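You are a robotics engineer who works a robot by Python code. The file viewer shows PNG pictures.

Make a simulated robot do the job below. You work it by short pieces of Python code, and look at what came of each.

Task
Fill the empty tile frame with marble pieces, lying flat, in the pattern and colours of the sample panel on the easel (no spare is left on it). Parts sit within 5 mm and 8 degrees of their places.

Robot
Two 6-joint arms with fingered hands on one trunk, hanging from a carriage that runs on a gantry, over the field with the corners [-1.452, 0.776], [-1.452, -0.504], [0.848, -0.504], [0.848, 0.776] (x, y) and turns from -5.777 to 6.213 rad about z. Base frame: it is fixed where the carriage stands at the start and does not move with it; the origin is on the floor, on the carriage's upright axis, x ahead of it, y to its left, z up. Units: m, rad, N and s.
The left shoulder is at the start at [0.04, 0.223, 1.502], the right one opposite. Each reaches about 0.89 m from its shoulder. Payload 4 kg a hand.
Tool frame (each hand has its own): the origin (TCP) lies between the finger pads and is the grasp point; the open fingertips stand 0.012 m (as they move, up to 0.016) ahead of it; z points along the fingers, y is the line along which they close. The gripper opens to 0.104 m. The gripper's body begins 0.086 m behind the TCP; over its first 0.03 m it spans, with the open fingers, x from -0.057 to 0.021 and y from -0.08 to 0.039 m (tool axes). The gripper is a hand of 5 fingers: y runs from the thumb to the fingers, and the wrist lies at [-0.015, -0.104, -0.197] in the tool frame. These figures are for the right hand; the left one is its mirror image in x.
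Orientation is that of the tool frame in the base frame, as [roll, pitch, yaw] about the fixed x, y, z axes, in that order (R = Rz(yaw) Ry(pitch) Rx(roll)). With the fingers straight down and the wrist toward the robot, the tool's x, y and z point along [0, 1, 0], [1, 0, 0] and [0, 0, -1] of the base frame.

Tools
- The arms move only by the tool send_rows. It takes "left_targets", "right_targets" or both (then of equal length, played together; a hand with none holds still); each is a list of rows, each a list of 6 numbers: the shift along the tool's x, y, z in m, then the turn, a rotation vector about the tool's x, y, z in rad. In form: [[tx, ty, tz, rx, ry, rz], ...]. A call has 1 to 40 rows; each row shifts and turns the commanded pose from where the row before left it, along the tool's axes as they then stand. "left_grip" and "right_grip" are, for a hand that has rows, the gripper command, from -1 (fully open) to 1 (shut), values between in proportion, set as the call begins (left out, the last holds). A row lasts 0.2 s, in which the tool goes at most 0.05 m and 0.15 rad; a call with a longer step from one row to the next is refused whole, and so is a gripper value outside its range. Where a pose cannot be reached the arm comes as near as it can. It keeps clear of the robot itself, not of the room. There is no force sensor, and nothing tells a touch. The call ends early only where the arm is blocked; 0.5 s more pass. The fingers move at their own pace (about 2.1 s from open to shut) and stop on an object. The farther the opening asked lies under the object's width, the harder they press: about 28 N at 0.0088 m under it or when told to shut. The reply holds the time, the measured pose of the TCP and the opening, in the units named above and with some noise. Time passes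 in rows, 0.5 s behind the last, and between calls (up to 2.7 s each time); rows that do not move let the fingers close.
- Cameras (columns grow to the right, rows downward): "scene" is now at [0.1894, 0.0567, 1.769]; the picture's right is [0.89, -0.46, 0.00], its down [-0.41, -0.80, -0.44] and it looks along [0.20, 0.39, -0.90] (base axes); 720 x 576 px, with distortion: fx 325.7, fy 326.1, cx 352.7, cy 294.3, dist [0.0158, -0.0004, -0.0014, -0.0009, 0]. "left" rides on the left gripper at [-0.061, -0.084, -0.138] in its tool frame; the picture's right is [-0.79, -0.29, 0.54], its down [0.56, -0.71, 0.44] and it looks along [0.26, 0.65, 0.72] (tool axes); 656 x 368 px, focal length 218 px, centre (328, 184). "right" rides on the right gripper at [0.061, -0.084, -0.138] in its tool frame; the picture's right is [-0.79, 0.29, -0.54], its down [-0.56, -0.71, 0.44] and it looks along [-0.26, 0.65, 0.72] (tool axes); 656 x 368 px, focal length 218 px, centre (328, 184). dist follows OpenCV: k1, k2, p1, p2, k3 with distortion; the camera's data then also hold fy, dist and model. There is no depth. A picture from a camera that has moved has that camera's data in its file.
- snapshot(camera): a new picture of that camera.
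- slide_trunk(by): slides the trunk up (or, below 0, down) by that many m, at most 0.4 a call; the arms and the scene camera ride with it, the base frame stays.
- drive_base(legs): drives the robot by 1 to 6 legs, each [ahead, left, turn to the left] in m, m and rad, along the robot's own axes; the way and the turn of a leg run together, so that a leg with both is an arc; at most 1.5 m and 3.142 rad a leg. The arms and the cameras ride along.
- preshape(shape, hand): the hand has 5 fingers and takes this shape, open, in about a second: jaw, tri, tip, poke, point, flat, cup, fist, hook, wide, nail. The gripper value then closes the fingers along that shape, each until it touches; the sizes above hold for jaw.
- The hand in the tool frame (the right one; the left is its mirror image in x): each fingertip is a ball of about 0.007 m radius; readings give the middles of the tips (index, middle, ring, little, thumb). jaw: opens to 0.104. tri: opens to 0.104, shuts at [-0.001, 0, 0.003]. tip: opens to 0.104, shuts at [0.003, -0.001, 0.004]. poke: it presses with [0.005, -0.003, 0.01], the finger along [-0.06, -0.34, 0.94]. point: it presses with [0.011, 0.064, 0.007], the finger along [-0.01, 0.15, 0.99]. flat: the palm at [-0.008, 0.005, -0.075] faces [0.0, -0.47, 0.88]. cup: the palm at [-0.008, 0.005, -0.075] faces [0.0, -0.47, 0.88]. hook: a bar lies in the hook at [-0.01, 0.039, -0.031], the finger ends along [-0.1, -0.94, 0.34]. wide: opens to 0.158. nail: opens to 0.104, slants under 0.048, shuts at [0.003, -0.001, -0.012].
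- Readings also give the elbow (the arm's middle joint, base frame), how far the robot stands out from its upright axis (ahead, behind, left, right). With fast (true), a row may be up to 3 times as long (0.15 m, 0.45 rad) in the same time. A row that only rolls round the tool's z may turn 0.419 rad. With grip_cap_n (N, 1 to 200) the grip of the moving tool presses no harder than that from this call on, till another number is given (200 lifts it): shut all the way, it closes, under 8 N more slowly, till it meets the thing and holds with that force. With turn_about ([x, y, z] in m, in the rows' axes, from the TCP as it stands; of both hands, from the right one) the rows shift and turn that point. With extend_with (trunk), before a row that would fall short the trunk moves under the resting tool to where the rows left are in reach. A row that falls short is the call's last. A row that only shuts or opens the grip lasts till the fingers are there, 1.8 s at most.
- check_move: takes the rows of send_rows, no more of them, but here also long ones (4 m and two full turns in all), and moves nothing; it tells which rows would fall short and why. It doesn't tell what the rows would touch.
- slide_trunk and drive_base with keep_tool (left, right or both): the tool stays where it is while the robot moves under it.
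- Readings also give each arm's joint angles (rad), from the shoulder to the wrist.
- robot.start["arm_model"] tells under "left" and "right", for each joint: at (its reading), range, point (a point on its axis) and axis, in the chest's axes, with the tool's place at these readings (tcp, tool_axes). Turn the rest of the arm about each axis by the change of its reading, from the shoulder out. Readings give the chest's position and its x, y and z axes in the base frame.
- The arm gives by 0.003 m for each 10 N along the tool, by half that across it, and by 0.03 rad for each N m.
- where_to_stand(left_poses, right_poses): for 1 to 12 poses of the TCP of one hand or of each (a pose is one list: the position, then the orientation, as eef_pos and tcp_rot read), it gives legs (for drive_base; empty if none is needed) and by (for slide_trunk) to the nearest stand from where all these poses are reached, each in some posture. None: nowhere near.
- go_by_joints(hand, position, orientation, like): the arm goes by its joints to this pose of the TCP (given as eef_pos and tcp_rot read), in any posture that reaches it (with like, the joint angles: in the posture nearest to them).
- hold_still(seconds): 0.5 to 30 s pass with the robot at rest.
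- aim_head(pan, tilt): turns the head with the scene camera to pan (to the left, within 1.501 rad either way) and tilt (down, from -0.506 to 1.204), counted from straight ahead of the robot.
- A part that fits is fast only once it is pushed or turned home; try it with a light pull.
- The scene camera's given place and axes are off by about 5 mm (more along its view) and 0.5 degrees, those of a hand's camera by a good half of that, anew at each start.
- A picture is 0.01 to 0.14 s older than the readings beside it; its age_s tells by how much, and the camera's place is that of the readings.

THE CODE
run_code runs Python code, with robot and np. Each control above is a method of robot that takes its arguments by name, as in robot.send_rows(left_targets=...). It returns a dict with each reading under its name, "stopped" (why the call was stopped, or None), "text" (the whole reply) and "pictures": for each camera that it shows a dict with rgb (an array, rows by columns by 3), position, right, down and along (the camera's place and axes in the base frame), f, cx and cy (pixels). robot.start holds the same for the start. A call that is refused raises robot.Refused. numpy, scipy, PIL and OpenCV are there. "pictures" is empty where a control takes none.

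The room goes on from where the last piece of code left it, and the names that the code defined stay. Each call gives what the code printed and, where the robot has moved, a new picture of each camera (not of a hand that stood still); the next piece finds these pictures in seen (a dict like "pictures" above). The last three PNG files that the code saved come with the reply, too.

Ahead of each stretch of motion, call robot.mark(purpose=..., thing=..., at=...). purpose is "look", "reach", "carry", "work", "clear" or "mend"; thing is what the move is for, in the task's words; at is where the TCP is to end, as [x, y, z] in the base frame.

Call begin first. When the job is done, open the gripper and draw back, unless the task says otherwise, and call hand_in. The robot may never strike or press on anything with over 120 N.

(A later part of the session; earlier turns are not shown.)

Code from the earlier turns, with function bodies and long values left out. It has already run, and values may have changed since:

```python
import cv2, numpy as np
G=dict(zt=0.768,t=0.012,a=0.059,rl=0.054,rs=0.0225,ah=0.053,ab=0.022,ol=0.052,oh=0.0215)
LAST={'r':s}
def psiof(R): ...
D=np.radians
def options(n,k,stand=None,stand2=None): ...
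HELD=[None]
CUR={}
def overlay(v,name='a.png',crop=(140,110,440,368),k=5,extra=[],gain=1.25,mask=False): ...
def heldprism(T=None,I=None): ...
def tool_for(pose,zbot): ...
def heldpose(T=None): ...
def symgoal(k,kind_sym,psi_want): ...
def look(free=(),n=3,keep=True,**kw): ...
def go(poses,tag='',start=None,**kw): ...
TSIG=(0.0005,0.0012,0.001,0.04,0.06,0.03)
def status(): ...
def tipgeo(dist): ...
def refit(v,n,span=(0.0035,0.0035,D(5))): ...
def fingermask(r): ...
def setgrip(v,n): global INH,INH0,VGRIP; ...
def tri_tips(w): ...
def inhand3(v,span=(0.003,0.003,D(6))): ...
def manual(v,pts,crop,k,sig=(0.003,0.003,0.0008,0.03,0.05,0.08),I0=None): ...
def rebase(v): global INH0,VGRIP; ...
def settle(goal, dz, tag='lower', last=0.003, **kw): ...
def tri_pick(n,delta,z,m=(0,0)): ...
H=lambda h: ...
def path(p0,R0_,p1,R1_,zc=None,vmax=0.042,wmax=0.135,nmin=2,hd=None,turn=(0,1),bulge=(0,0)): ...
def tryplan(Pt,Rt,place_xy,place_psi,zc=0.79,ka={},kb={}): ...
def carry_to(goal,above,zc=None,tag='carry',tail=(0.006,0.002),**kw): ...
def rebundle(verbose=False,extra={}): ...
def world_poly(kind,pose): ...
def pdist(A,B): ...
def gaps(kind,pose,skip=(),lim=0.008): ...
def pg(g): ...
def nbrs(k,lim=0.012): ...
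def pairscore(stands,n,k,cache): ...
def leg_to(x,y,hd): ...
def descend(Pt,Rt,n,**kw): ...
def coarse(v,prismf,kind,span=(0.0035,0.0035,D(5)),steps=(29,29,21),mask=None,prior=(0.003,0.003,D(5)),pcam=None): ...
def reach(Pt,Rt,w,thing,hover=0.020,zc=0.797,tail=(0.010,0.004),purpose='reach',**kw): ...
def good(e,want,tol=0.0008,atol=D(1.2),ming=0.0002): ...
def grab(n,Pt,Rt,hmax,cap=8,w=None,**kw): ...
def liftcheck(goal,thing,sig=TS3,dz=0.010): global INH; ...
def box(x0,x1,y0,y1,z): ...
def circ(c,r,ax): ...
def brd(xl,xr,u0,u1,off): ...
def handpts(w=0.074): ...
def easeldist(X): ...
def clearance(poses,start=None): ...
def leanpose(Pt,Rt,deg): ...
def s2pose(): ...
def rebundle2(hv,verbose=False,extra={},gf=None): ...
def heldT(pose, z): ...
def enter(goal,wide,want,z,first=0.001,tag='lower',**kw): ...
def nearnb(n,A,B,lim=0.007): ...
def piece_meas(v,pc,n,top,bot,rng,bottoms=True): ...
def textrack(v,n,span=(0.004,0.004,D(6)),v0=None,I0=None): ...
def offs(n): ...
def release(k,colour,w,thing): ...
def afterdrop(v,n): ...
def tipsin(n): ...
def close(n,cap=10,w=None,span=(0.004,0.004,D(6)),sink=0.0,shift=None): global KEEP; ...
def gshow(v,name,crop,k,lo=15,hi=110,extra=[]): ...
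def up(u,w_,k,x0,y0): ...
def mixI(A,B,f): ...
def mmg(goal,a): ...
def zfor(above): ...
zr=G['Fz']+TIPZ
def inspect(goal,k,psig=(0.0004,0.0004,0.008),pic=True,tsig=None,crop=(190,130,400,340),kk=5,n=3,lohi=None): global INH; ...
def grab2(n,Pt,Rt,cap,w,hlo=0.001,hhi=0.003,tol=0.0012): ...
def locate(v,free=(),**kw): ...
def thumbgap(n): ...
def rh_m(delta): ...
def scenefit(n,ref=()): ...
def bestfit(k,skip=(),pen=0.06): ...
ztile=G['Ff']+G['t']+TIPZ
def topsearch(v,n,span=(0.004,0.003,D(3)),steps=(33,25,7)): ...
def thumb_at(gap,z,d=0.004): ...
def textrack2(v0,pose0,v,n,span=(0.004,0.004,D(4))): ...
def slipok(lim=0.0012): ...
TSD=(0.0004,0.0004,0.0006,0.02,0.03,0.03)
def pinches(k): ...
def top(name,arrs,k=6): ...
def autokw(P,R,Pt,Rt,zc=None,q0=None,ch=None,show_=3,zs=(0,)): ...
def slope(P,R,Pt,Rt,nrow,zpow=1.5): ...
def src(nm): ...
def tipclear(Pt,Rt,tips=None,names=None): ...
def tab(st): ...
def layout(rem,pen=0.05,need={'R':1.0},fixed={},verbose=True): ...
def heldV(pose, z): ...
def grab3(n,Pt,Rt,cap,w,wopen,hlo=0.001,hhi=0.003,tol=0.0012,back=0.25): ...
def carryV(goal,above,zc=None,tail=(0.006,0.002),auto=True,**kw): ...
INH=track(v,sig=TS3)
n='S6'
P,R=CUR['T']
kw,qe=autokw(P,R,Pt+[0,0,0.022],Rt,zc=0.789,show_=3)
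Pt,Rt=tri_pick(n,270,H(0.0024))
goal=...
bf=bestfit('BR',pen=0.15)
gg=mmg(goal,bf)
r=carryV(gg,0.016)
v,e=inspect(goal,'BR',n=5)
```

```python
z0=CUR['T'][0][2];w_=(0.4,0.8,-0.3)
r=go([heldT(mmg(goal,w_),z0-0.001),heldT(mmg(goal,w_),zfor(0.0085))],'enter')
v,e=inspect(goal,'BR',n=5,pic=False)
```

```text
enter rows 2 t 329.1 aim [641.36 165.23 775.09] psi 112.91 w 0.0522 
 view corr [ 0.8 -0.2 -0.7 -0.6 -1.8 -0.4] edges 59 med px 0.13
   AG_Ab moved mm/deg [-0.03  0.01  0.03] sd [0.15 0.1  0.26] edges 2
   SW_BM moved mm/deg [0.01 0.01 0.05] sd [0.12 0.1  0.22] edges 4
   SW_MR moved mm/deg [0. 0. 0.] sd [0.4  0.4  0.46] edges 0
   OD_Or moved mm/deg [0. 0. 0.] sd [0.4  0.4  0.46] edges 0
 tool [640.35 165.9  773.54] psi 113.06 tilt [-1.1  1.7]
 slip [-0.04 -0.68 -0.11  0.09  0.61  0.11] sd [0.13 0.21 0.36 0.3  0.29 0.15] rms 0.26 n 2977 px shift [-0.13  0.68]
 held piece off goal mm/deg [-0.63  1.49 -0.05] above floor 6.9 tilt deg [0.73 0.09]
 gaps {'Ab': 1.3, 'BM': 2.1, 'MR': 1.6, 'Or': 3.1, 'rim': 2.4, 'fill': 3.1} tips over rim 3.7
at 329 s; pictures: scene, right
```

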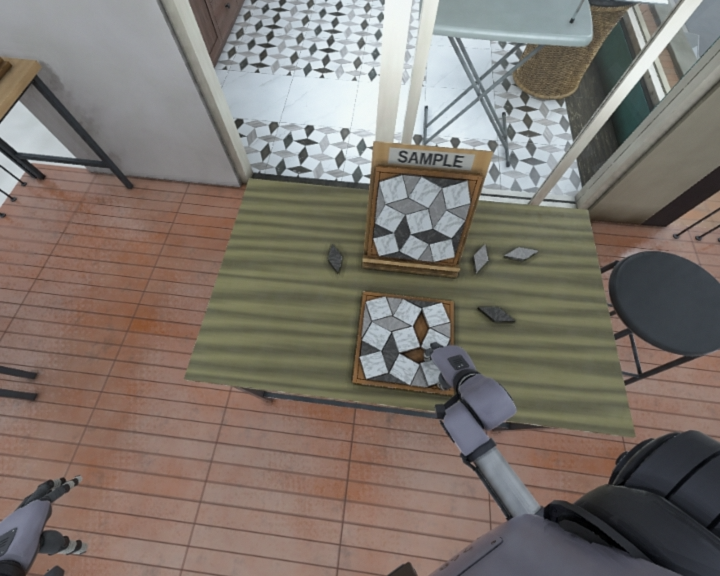

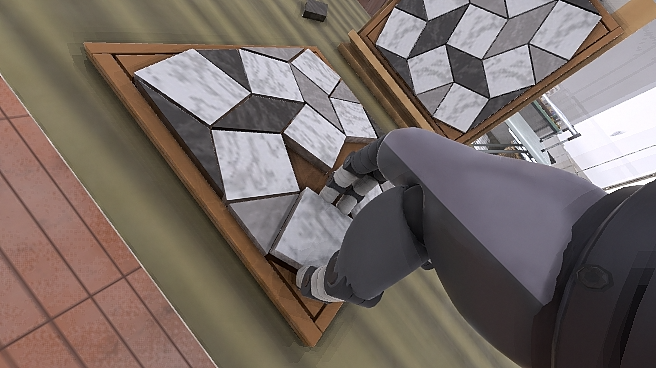

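```python
r=go([heldT(mmg(goal,(-0.2,1.0,-0.1)),zr+0.0008),heldT(mmg(goal,(0.5,-0.1,-0.1)),zr+0.0006)],'lower')
v,e=inspect(goal,'BR',n=5,pic=False);o_=(heldpose()[0]-goal)*1000;P,R=CUR['T']
tp=np.array(LAST['r']['right_fingertips'])[[0,1,4]];to=tp+np.array([[0,0.005,0],[0,0.005,0],[0,-0.005,0]]);print(tipclear(P,R),tipclear(P,R,to))
out=o_[0]*0.383-o_[1]*0.924;print('outward',out)
if out>-0.3 and abs(o_[0]-0.5)<1.2 and heldpose()[1]-G['Ff']<0.0053:
    v=release('BR','W',0.062,'white marble square');overlay(v,crop=(190,130,400,340),k=5,gain=1.3)
```

```text
lower rows 2 t 329.8 aim [641.48 164.31 770.47] psi 113.00 w 0.0522 
 view corr [-0.1  0.8 -0.3 -1.  -1.4  0.2] edges 58 med px 0.11
   AG_Ab moved mm/deg [ 0.02 -0.01  0.03] sd [0.15 0.1  0.26] edges 2
   SW_BM moved mm/deg [ 0.02 -0.01 -0.04] sd [0.12 0.1  0.22] edges 4
   SW_MR moved mm/deg [0. 0. 0.] sd [0.4  0.4  0.46] edges 0
   OD_Or moved mm/deg [0. 0. 0.] sd [0.4  0.4  0.46] edges 0
 tool [640.67 164.69 771.6 ] psi 113.05 tilt [-0.7  1.5]
 slip [-0.04 -0.68 -0.1   0.12  0.62  0.12] sd [0.13 0.21 0.35 0.3  0.29 0.15] rms 0.26 n 2977 px shift [-0.13  0.68]
 held piece off goal mm/deg [-0.31  0.29 -0.07] above floor 5.0 tilt deg [0.7  0.12]
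 gaps {'Ab': 1.1, 'BM': 1.9, 'MR': 2.5, 'Or': 3.3, 'rim': 2.1, 'fill': 1.9} tips over rim 1.7
[('SW_BM', 15.1), ('SW_MR', 5.1), ('AG_Ab', 23.5)] [('SW_MR', 15.1), ('SW_MR', 1.8), ('AG_Ab', 24.3)]
outward -0.3835042431929093
at 330 s; pictures: scene
```

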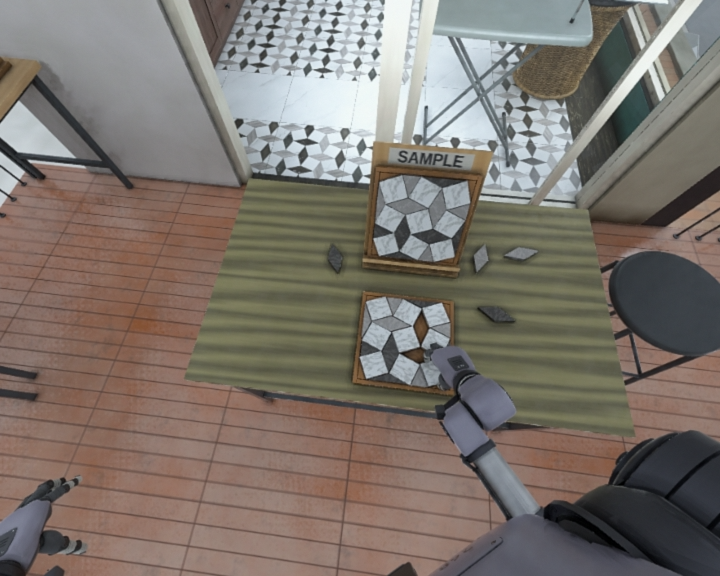

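```python
r=go([heldT(mmg(goal,(0.6,-0.4,-0.1)),zr+0.0007)],'adjust')
v,e=inspect(goal,'BR',n=5,pic=False);o_=(heldpose()[0]-goal)*1000
out=o_[0]*0.383-o_[1]*0.924;print('outward',out)
if out>-0.6 and abs(o_[0]-0.5)<1.6 and heldpose()[1]-G['Ff']<0.0055:
    v=release('BR','W',0.062,'white marble square');overlay(v,crop=(190,130,400,340),k=5,gain=1.3)
```

```text
adjust rows 1 t 330.3 aim [641.57 164.01 770.57] psi 113.02 w 0.0522 
 view corr [-0.1  1.1  0.2 -0.4 -0.8 -0.3] edges 58 med px 0.12
   AG_Ab moved mm/deg [-0.01 -0.02 -0.11] sd [0.15 0.1  0.26] edges 2
   SW_BM moved mm/deg [-0.01 -0.02 -0.01] sd [0.12 0.1  0.22] edges 4
   SW_MR moved mm/deg [0. 0. 0.] sd [0.4  0.4  0.46] edges 0
   OD_Or moved mm/deg [0. 0. 0.] sd [0.4  0.4  0.46] edges 0
 tool [642.91 163.96 770.68] psi 113.05 tilt [-0.7  1.4]
 slip [ 0.02 -0.73 -0.16  0.09  0.71  0.18] sd [0.13 0.2  0.34 0.29 0.29 0.14] rms 0.26 n 2977 px shift [-0.17  0.65]
 held piece off goal mm/deg [ 1.9  -0.51 -0.13] above floor 4.1 tilt deg [0.8  0.13]
 gaps {'Ab': 2.8, 'BM': 3.7, 'MR': 3.5, 'Or': 1.6, 'rim': -0.1, 'fill': 0.3} tips over rim 0.8
outward 1.2003083348069838
open 331.8 0.0618 [[0.0084, 0.0378, 0.0036], [-0.0107, 0.038, 0.0047], [0.0001, -0.0393, 0.0032]]
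 view corr [ 0.   1.   0.2 -0.7 -1.1 -0.5] edges 61 med px 0.13
 tool [642.82 164.03 770.68] psi 113.05 tilt [-0.7  1.4]
  veining SW_BR [0.03 0.66 0.12] rms 0.39 n 1853
  by veining [ 1.93  0.14 -0.  ]
 view corr [ 0.   0.9  0.1 -0.8 -1.  -0.6] edges 62 med px 0.12
   SW_BR moved mm/deg [ 0.08 -0.12 -0.16] sd [0.13 0.12 0.24] edges 3
   AG_Ab moved mm/deg [-0.01  0.02  0.1 ] sd [0.12 0.1  0.23] edges 3
   SW_BM moved mm/deg [0.01 0.01 0.  ] sd [0.12 0.1  0.22] edges 4
   SW_MR moved mm/deg [0. 0. 0.] sd [0.4  0.4  0.46] edges 0
   OD_Or moved mm/deg [0. 0. 0.] sd [0.4  0.4  0.46] edges 0
   SW_C [ 0.12 -0.21 -0.06]
   AG_Ab [ 1.3  -1.41 -0.01]
   SW_BM [ 0.96 -1.28 -0.35]
   AG_At [ 0.93 -1.28 -0.15]
   AD_Al [ 1.17 -0.7   1.15]
   SW_TM [ 0.64 -1.67 -0.94]
   SW_ML [ 0.13 -0.92 -0.02]
   OD_Ob [ 0.4  -0.33 -0.17]
   OG_Ol [-1.52 -0.67  0.07]
   SW_TL [-0.97  0.76  0.14]
   RG_Rtl [-3.69 -0.74 -0.16]
   SW_BL [-0.19  0.41 -0.09]
   RD_Rbl [ 0.84 -0.92 -1.41]
   OD_Ot [ 0.38 -0.94  1.66]
   AG_Ar [ 0.56  0.45 -1.08]
   SW_MR [ 0.49 -0.08  0.26]
   SW_TR [-0.66  0.5  -0.03]
   OD_Or [ 1.41  0.62 -0.33]
   SW_BR [ 2.01  0.03 -0.17]
 gaps {'Ab': 3.2, 'BM': 4.0, 'MR': 3.0, 'Or': 1.3, 'rim': -0.2, 'fill': 0.8}
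at 332 s; pictures: scene, right, a.png
```

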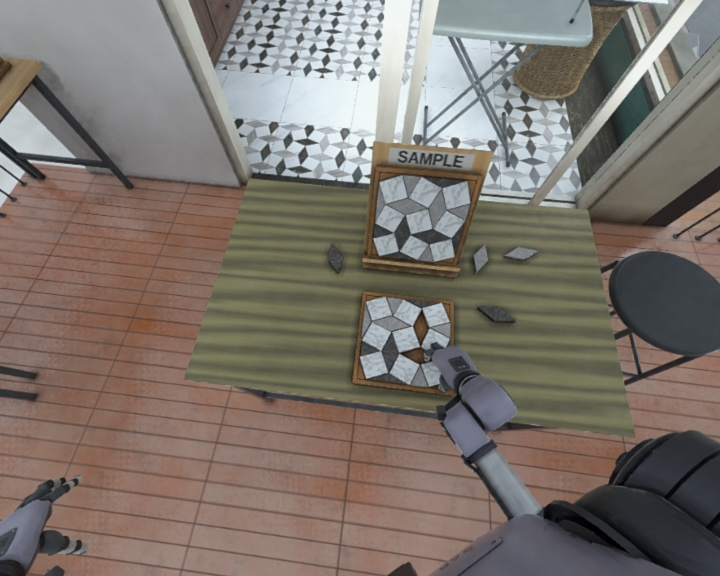

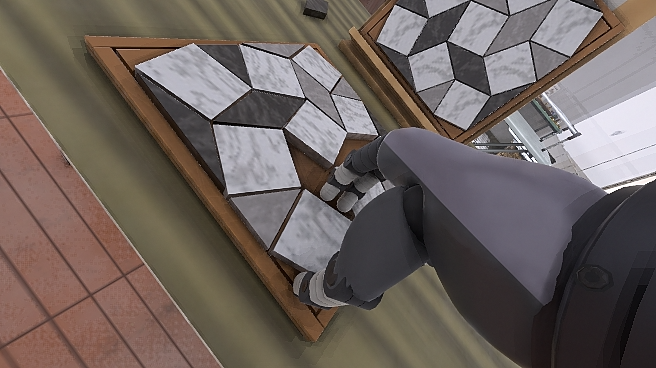

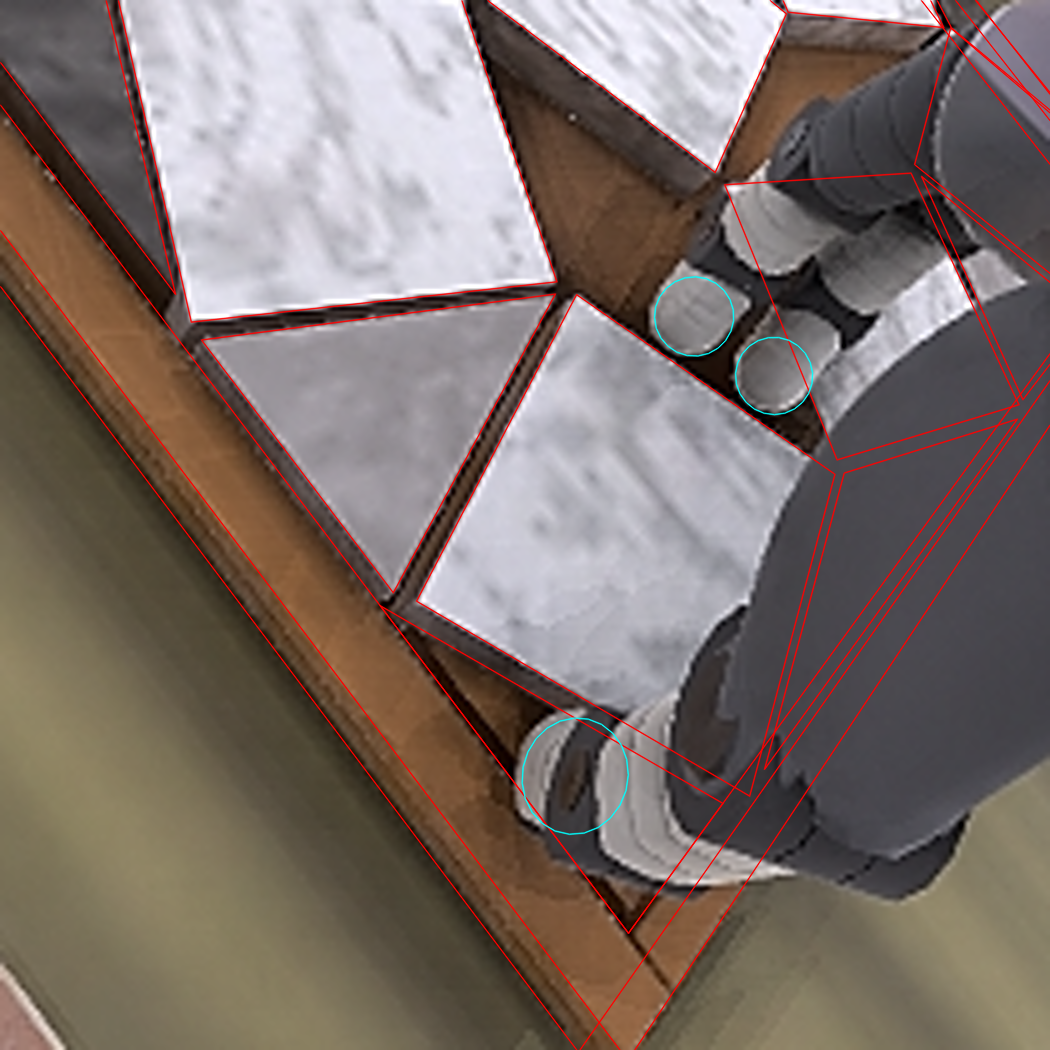

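```python
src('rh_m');print(TSD)
print(options('RD3','Rbr'));print(options('RG2','Rtr'));print(options('RG3','Rtr'))
bestfit('Rbr');bestfit('Rtr')
n='RD3';dl=112.5
for sy in (0,180):
    a=tri_pick(n,dl+sy,H(0.0024),np.array(rh_m(dl))*(1 if sy==0 else -1));print(sy,a[0],np.degrees(psiof(a[1])),rh_m(dl),rh_m(dl+sy))
```

```text
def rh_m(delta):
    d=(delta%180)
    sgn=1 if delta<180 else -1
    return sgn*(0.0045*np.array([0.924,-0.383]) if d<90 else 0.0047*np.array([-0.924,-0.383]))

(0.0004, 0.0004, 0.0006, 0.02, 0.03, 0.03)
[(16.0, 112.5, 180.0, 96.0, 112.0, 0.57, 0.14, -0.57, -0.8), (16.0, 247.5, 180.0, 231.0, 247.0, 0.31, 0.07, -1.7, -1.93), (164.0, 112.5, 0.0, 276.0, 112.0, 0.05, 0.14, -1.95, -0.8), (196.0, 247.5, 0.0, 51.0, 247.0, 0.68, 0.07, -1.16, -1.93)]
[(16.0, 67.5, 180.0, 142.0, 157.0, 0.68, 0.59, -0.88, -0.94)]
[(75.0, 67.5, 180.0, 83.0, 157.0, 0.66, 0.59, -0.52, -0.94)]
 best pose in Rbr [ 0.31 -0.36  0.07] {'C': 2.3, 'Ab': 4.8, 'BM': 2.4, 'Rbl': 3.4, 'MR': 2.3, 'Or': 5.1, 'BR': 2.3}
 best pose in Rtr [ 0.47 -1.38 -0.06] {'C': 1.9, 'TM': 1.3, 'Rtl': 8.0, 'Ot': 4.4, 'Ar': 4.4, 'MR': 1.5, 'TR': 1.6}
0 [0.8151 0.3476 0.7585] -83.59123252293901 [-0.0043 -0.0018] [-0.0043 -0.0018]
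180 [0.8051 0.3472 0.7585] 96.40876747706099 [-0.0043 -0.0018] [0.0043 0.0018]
at 332 s; pictures: none, as the robot has not moved
```

```python
dl=292.5;Pt,Rt=tri_pick(n,dl,H(0.0024),rh_m(dl));P,R=CUR['T']
kw,qe=autokw(P,R,Pt+[0,0,0.027],Rt,zc=0.792,show_=3)
r=reach(Pt,Rt,0.062,'dark marble rhombus',hover=0.018,zc=0.792,tail=(0.009,0.003),**kw);print(r['clock'],r['stopped'],r['right_grip_width'])
v=look([n],rngs=(5,2.5,1.2));overlay(v,gain=2.0);print(tipsin(n).tolist())
```

```text
({'turn': (0, 1), 'bulge': (0, 0)}, 9, 0.18, 0.18, 92, -0.63)
   ({'turn': (0, 0.65), 'bulge': (0, 0)}, 9, 0.18, 0.2, 92, -0.63)
   ({'turn': (0.35, 1), 'bulge': (0, 0)}, 9, 0.18, 0.18, 92, -0.63)
 sim margin 0.18 q5 [-0.79 -0.62] max step 0.18
reach rows 11 t 334.5 aim [805.05 347.23 776.53] psi 96.41 w 0.0618 
334.5 None 0.0618
 view corr [-1.2 -1.1  0.1  0.1 -0.2 -0.9] edges 26 med px 0.19
   RD3 moved mm/deg [-0.46  0.21  0.16] sd [0.36 0.28 0.45] edges 4
 tool [805.85 347.19 776.75] psi 96.40 tilt [-4.1 -0.3]
[[25.6, -30.3, 28.7], [8.1, -37.8, 27.6], [-11.3, 37.8, 29.1]]
at 334 s; pictures: scene, right, a.png
```

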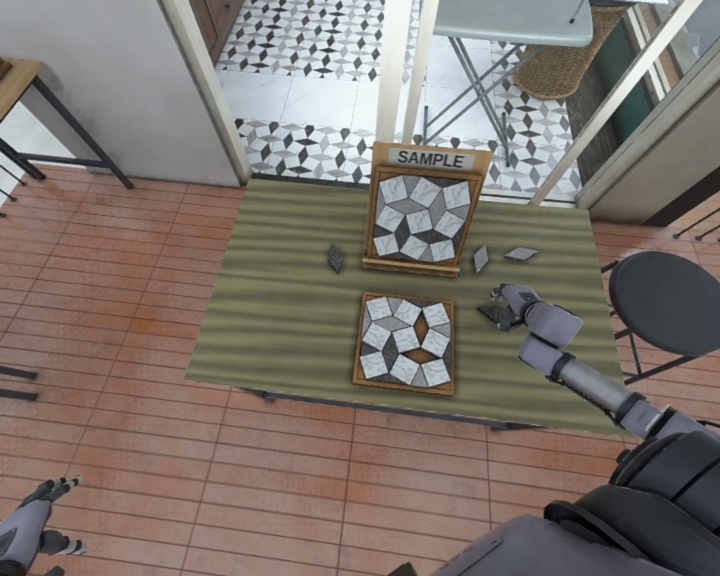

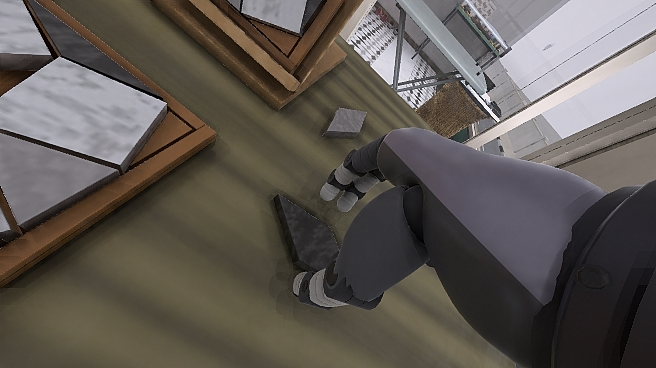

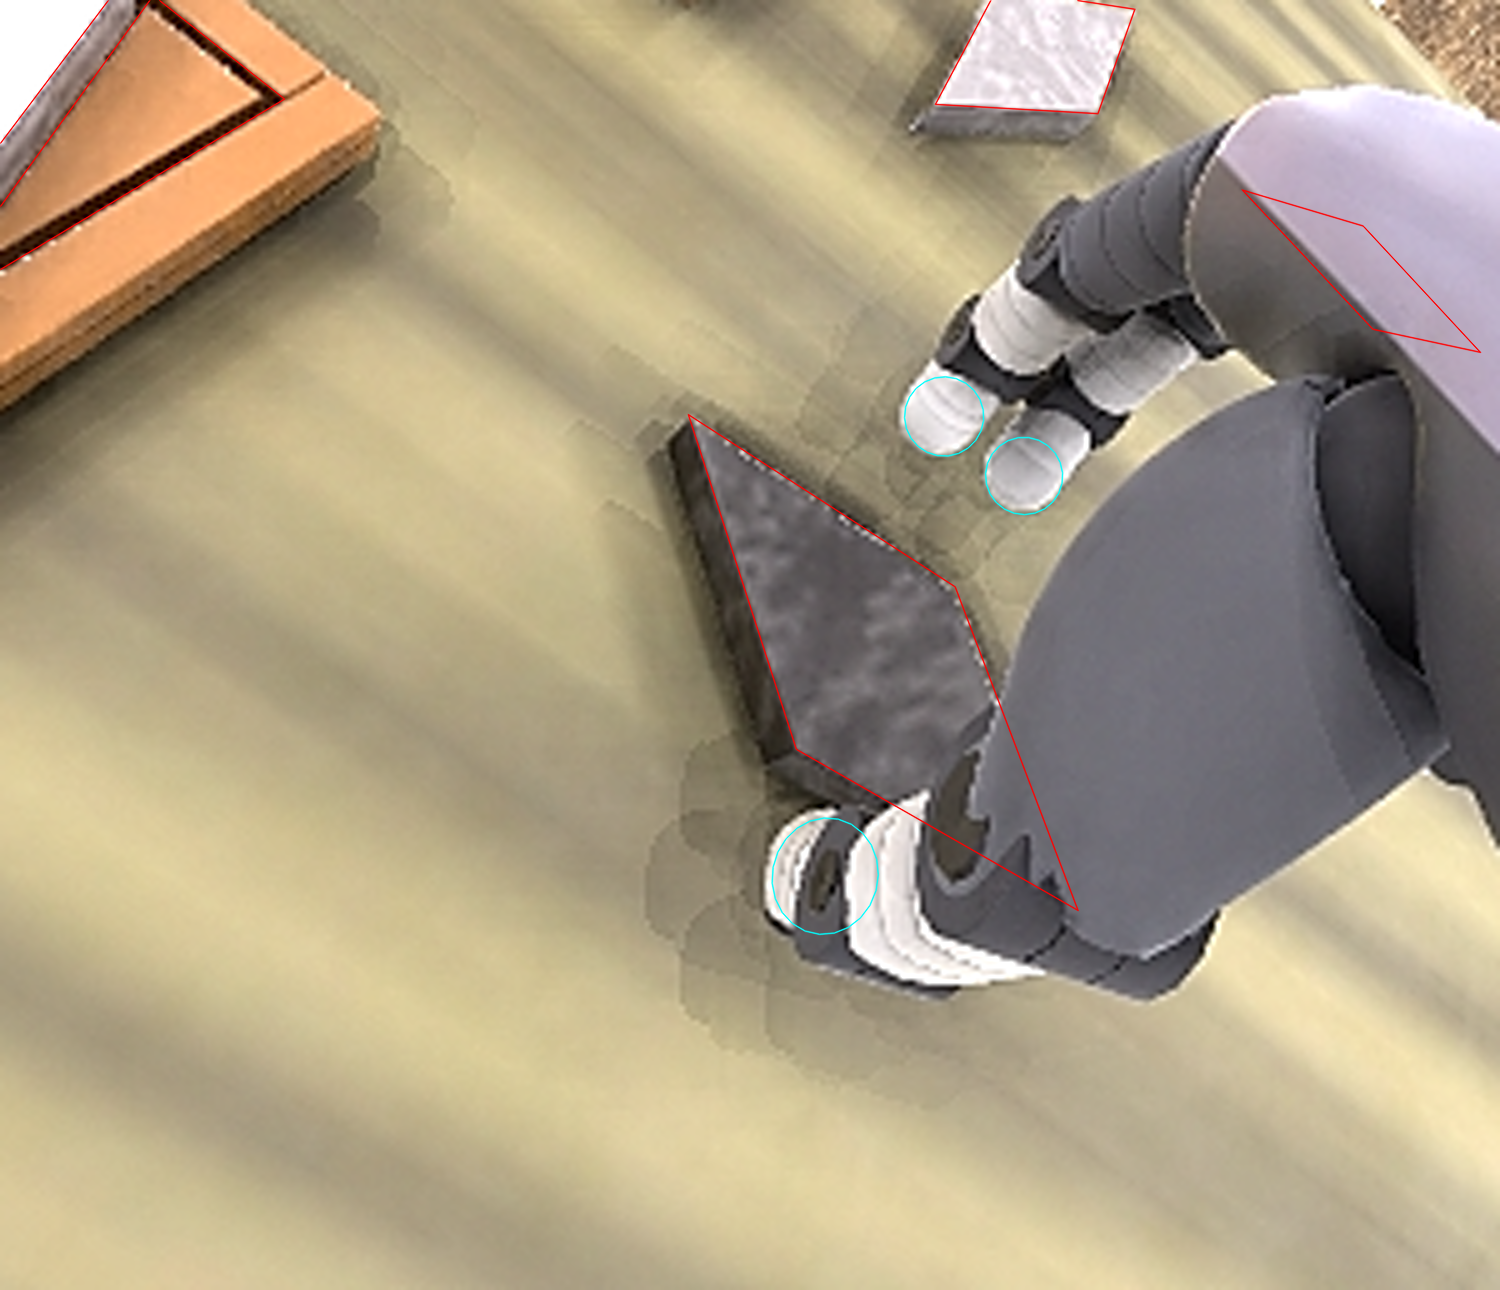

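```python
Pt,Rt=tri_pick(n,dl,H(0.0024),rh_m(dl))
v=grab3(n,Pt,Rt,10,0.029,0.056,hlo=0.0016,hhi=0.0029,tol=0.0013)
gshow(v,'b.png',(240,170,360,290),8,10,110,extra=list(heldprism()) if HELD[0] else [])
```

```text
down rows 3 t 335.5 aim [804.91 347.37 758.53] psi 96.57 w 0.0546 
 view corr [ 0.4  0.   0.7 -0.1  0.7  0.3] edges 17 med px 0.16
   RD3 moved mm/deg [0.06 0.07 0.  ] sd [0.27 0.25 0.26] edges 1
 tool [804.87 347.53 757.59] psi 96.43 tilt [ 4.5 -0.2]
 off aim [-0.04  0.15 -0.94] tips over table 1.5
 tips [[25.2, -26.4, 8.4], [8.9, -35.0, 9.0], [-8.6, 34.1, 9.8]]
 d [ 0.27 -0.06 -0.94]
close 337.4 0.0354 [[0.0081, 0.0249, 0.0037], [-0.0106, 0.025, 0.003], [0.0004, -0.0259, 0.0034]]
 view corr [ 0.1  1.3 -0.5 -0.4 -0.2 -0.4] edges 18 med px 0.24
 tool [803.9  347.63 758.42] psi 96.42 tilt [5.4 2. ]
  coarse RD3 [ 0.    0.29 -0.6 ] score 7.3 6
 view corr [ 0.1  1.3 -0.5 -0.4 -0.3 -0.5] edges 19 med px 0.22
   RD3 moved mm/deg [0.07 0.17 0.35] sd [0.39 0.43 0.59] edges 2
 in hand [-5.85 -0.13  2.01] yaw 22.60
 pushed by [ 0.07  0.46 -0.25] tips [[22.5, -17.8, 10.3], [5.3, -25.0, 11.1], [-4.1, 26.2, 10.5]]
at 337 s; pictures: scene, right, b.png
```

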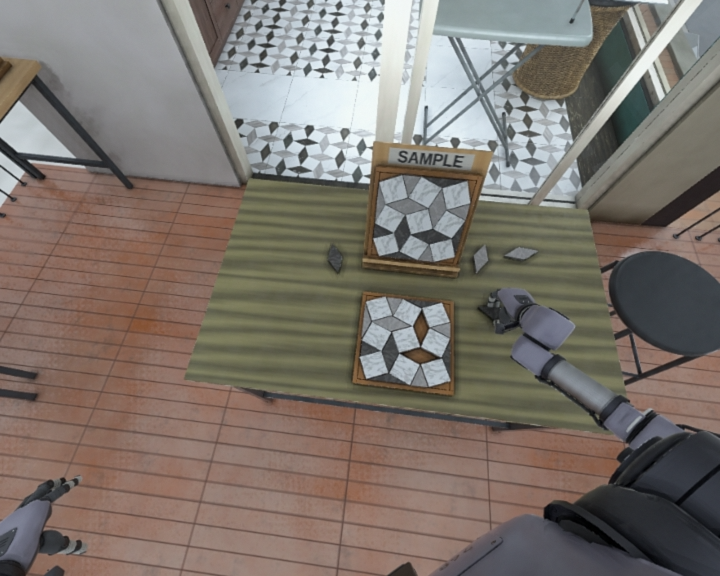

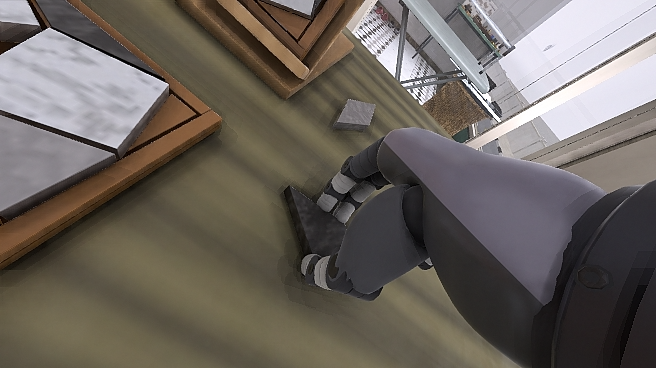

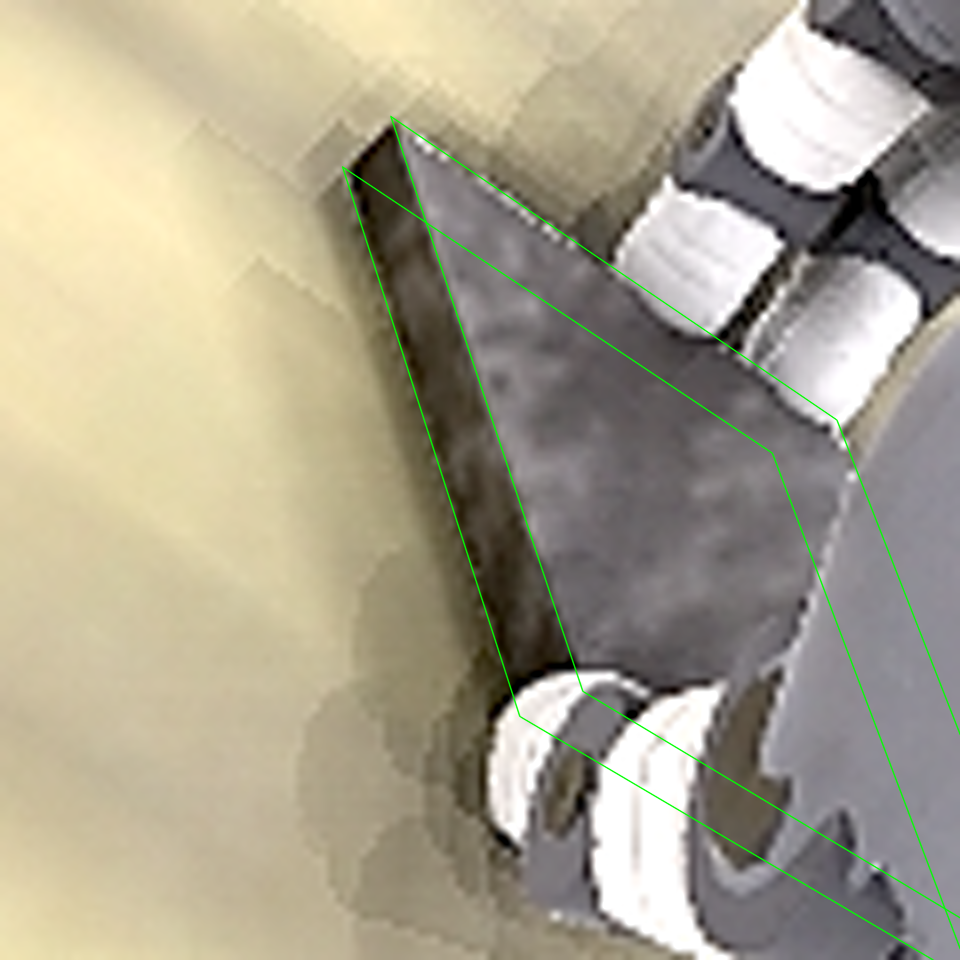

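```python
goal=symgoal('Rbr',[0,180],D(112));print(goal,np.degrees(psiof(tool_for(goal,0.76)[1])))
v=liftcheck(goal,'dark marble rhombus',sig=TSD);print(slipok(),INH['p']*1000,LAST['r']['right_grip_width'])
gshow(v,'b.png',(240,170,360,290),8,10,110,extra=list(heldprism()))
```

```text
[0.6017 0.2033 9.4247] 112.60025504383222
lift rows 2 t 338.3 aim [803.9  347.61 768.44] psi 96.43 w 0.0354 
[[0.0081, 0.0249, 0.0037], [-0.0106, 0.025, 0.003], [0.0004, -0.0259, 0.0034]]
 view corr [ 0.2 -0.6  0.2  0.8  0.5 -0. ] edges 19 med px 0.27
 tool [803.72 347.39 768.21] psi 96.43 tilt [5.  1.4]
 slip [-0.04 -0.03  0.11 -0.28  0.33  0.15] sd [0.09 0.15 0.24 0.41 0.37 0.19] rms 0.17 n 1460 px shift [0.05 0.03]
True [-5.8901 -0.1582  2.1214] 0.0354
at 338 s; pictures: scene, right, b.png
```

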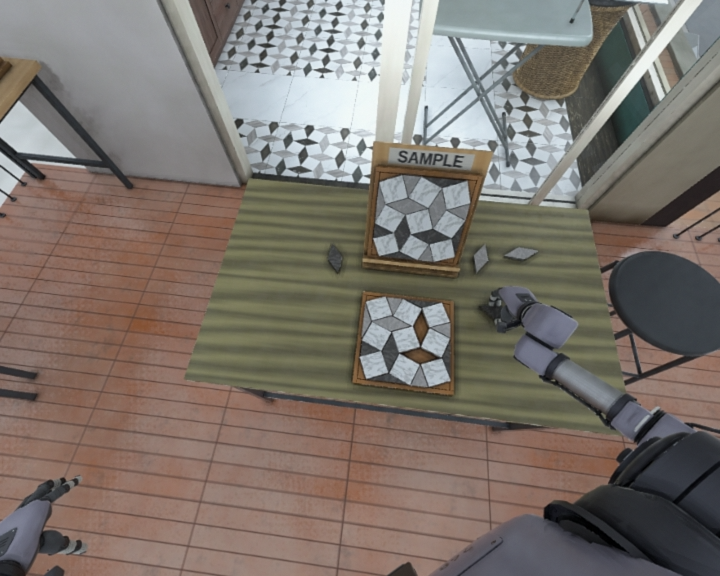

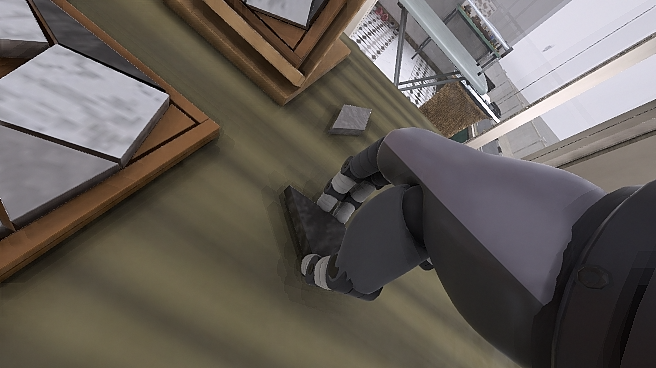

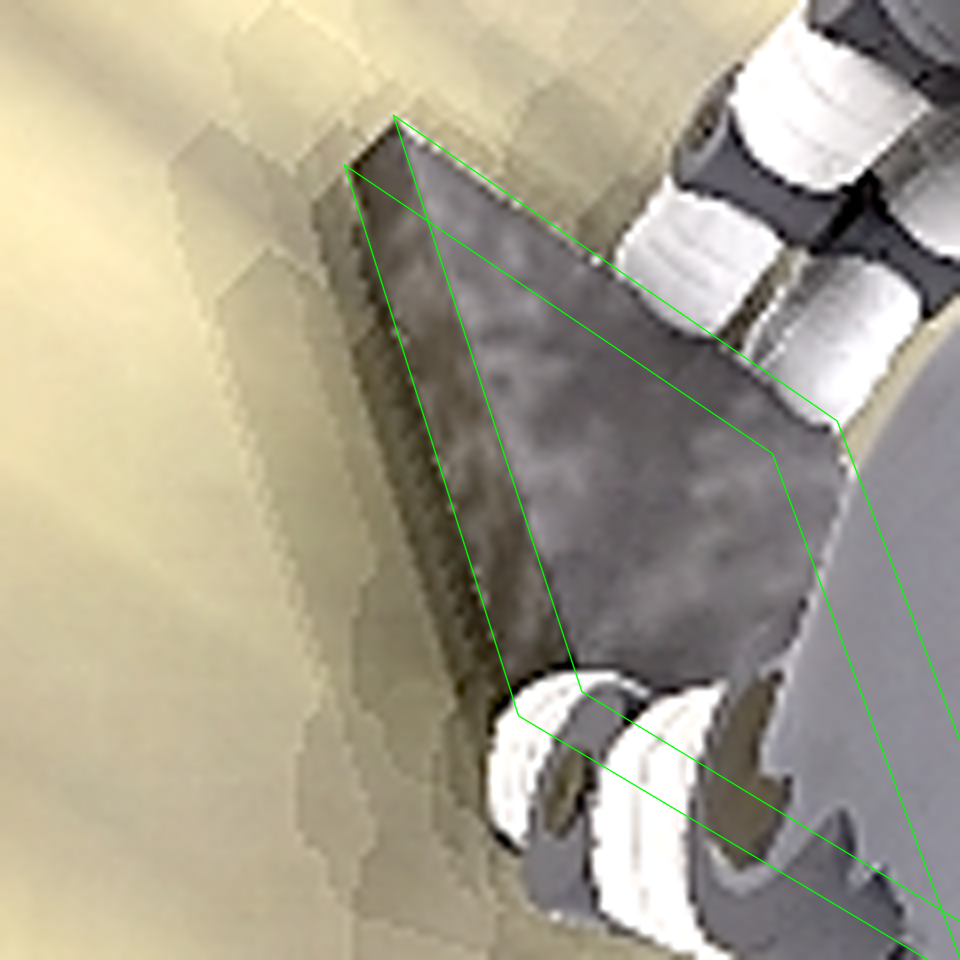

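```python
gg=mmg(goal,(1.5,-0.4))
r=carryV(gg,0.017);print(r['clock'],r['stopped'],r['right_grip_width'])
v,e=inspect(goal,'Rbr',n=5,tsig=TSD,lohi=(10,170))
```

```text
({'turn': (0, 0.4), 'bulge': (0, 0)}, 9, 0.11, 0.19, 84, -0.63)
   ({'turn': (0, 0.65), 'bulge': (0, 0)}, 9, 0.11, 0.17, 85, -0.63)
 sim margin 0.11 q5 [-0.88 -0.63] max step 0.19
carry rows 11 t 340.7 aim [597.76 200.78 783.29] psi 112.75 w 0.0354 
340.7 None 0.0354
 view corr [ 0.4 -1.  -0.2 -2.4  0.3 -1.6] edges 61 med px 0.11
   SW_C moved mm/deg [0.2  0.29 0.07] sd [0.16 0.2  0.35] edges 2
   AG_Ab moved mm/deg [-0.14  0.19  0.01] sd [0.13 0.1  0.19] edges 3
   SW_BM moved mm/deg [ 0.14  0.05 -0.01] sd [0.11 0.1  0.19] edges 4
   RD_Rbl moved mm/deg [-0.26 -0.34  0.19] sd [0.16 0.26 0.28] edges 4
   SW_MR moved mm/deg [0. 0. 0.] sd [0.4  0.4  0.46] edges 0
   OD_Or moved mm/deg [ 0.05 -0.13 -0.24] sd [0.17 0.35 0.3 ] edges 3
   SW_BR moved mm/deg [-0.05 -0.02 -0.09] sd [0.2  0.37 0.28] edges 2
 tool [598.17 202.27 783.53] psi 112.88 tilt [-4.1 -0.7]
 slip [-0.02 -0.13  0.17  0.09  0.4   0.26] sd [0.13 0.19 0.31 0.56 0.45 0.29] rms 0.28 n 1460 px shift [-0.04  0.14]
 held piece off goal mm/deg [1.92 1.   0.02] above floor 17.1 tilt deg [0.83 0.48]
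 gaps {'C': 1.8, 'Ab': 6.0, 'BM': 4.2, 'Rbl': 5.8, 'MR': 0.5, 'Or': 3.5, 'BR': 2.9} tips over rim 13.7
at 341 s; pictures: scene, right, a.png
```

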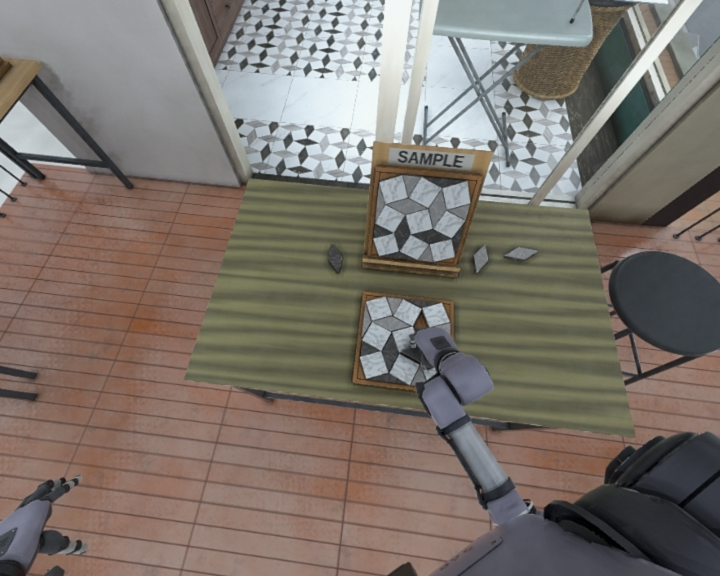

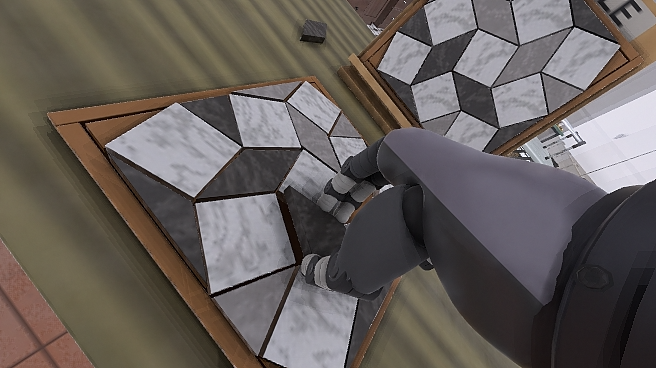

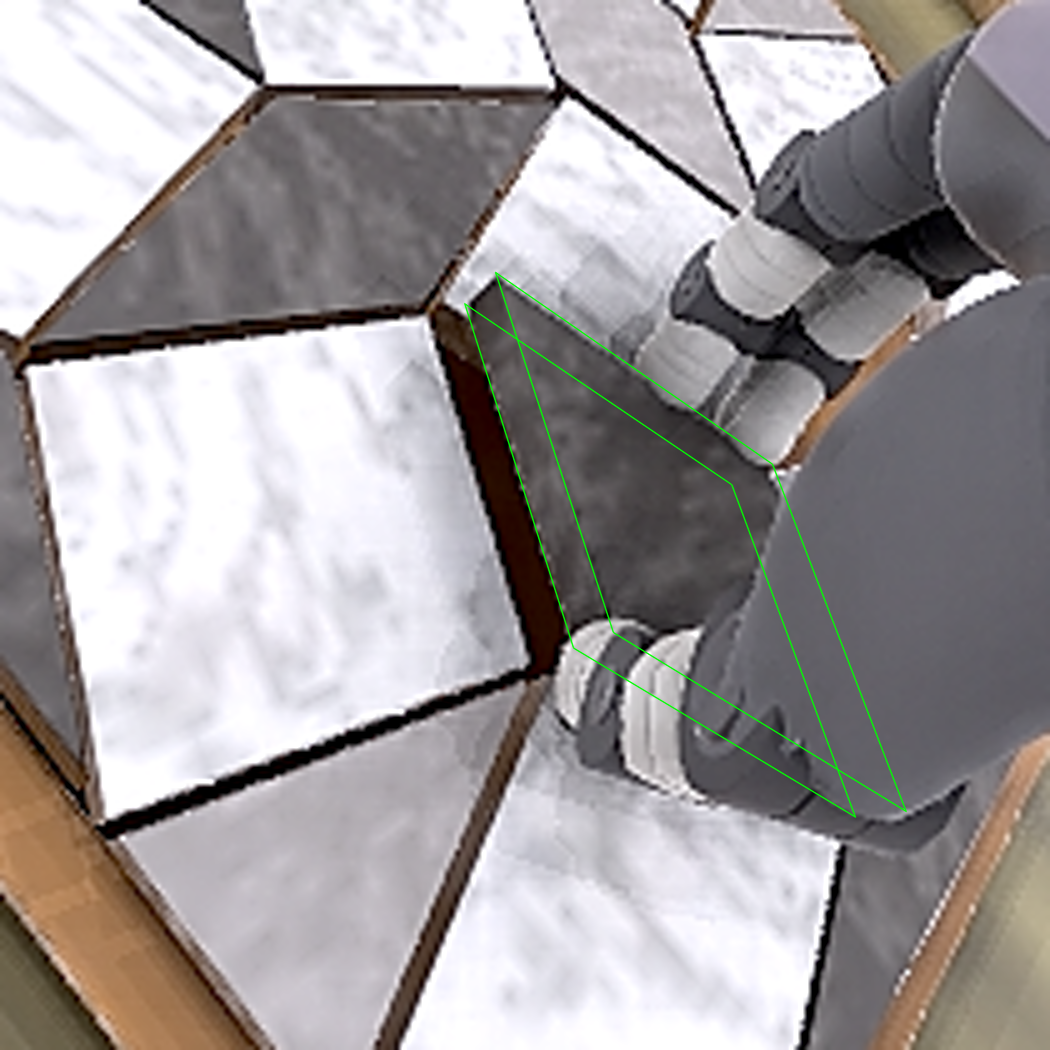

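```python
z0=CUR['T'][0][2];w_=(1.3,-0.1,0)
r=go([heldT(mmg(goal,w_),z0-0.002),heldT(mmg(goal,w_),ztile+0.0032),heldT(mmg(goal,w_),ztile+0.0013)],'lower')
v,e=inspect(goal,'Rbr',n=5,tsig=TSD,lohi=(10,170));print('tips over tiles',(CUR['T'][0][2]-ztile)*1000)
```

```text
lower rows 3 t 341.6 aim [597.55 201.17 777.15] psi 112.87 w 0.0354 
 view corr [-0.1 -0.7  0.9 -0.6 -0.1 -1. ] edges 59 med px 0.10
   SW_C moved mm/deg [-0.05  0.03  0.13] sd [0.16 0.21 0.36] edges 2
   AG_Ab moved mm/deg [-0.09 -0.04 -0.07] sd [0.13 0.09 0.19] edges 3
   SW_BM moved mm/deg [-0.04  0.05 -0.09] sd [0.11 0.1  0.2 ] edges 3
   RD_Rbl moved mm/deg [-0.18 -0.22  0.12] sd [0.15 0.26 0.26] edges 4
   SW_MR moved mm/deg [0. 0. 0.] sd [0.4  0.4  0.46] edges 0
   OD_Or moved mm/deg [-0.16  0.11  0.13] sd [0.16 0.34 0.28] edges 3
   SW_BR moved mm/deg [-0.04 -0.11 -0.05] sd [0.14 0.15 0.28] edges 3
 tool [597.48 200.45 778.16] psi 112.84 tilt [-4.3 -0.7]
 slip [-0.   -0.1   0.25  0.07  0.7   0.13] sd [0.12 0.19 0.31 0.55 0.49 0.28] rms 0.28 n 1460 px shift [-0.08  0.11]
 held piece off goal mm/deg [ 1.2  -0.81  0.11] above floor 11.7 tilt deg [1.13 0.57]
 gaps {'C': 3.2, 'Ab': 4.1, 'BM': 2.1, 'Rbl': 4.7, 'MR': 2.4, 'Or': 4.3, 'BR': 1.6} tips over rim 8.3
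tips over tiles 2.3097035958904444
at 342 s; pictures: scene, right, a.png
```

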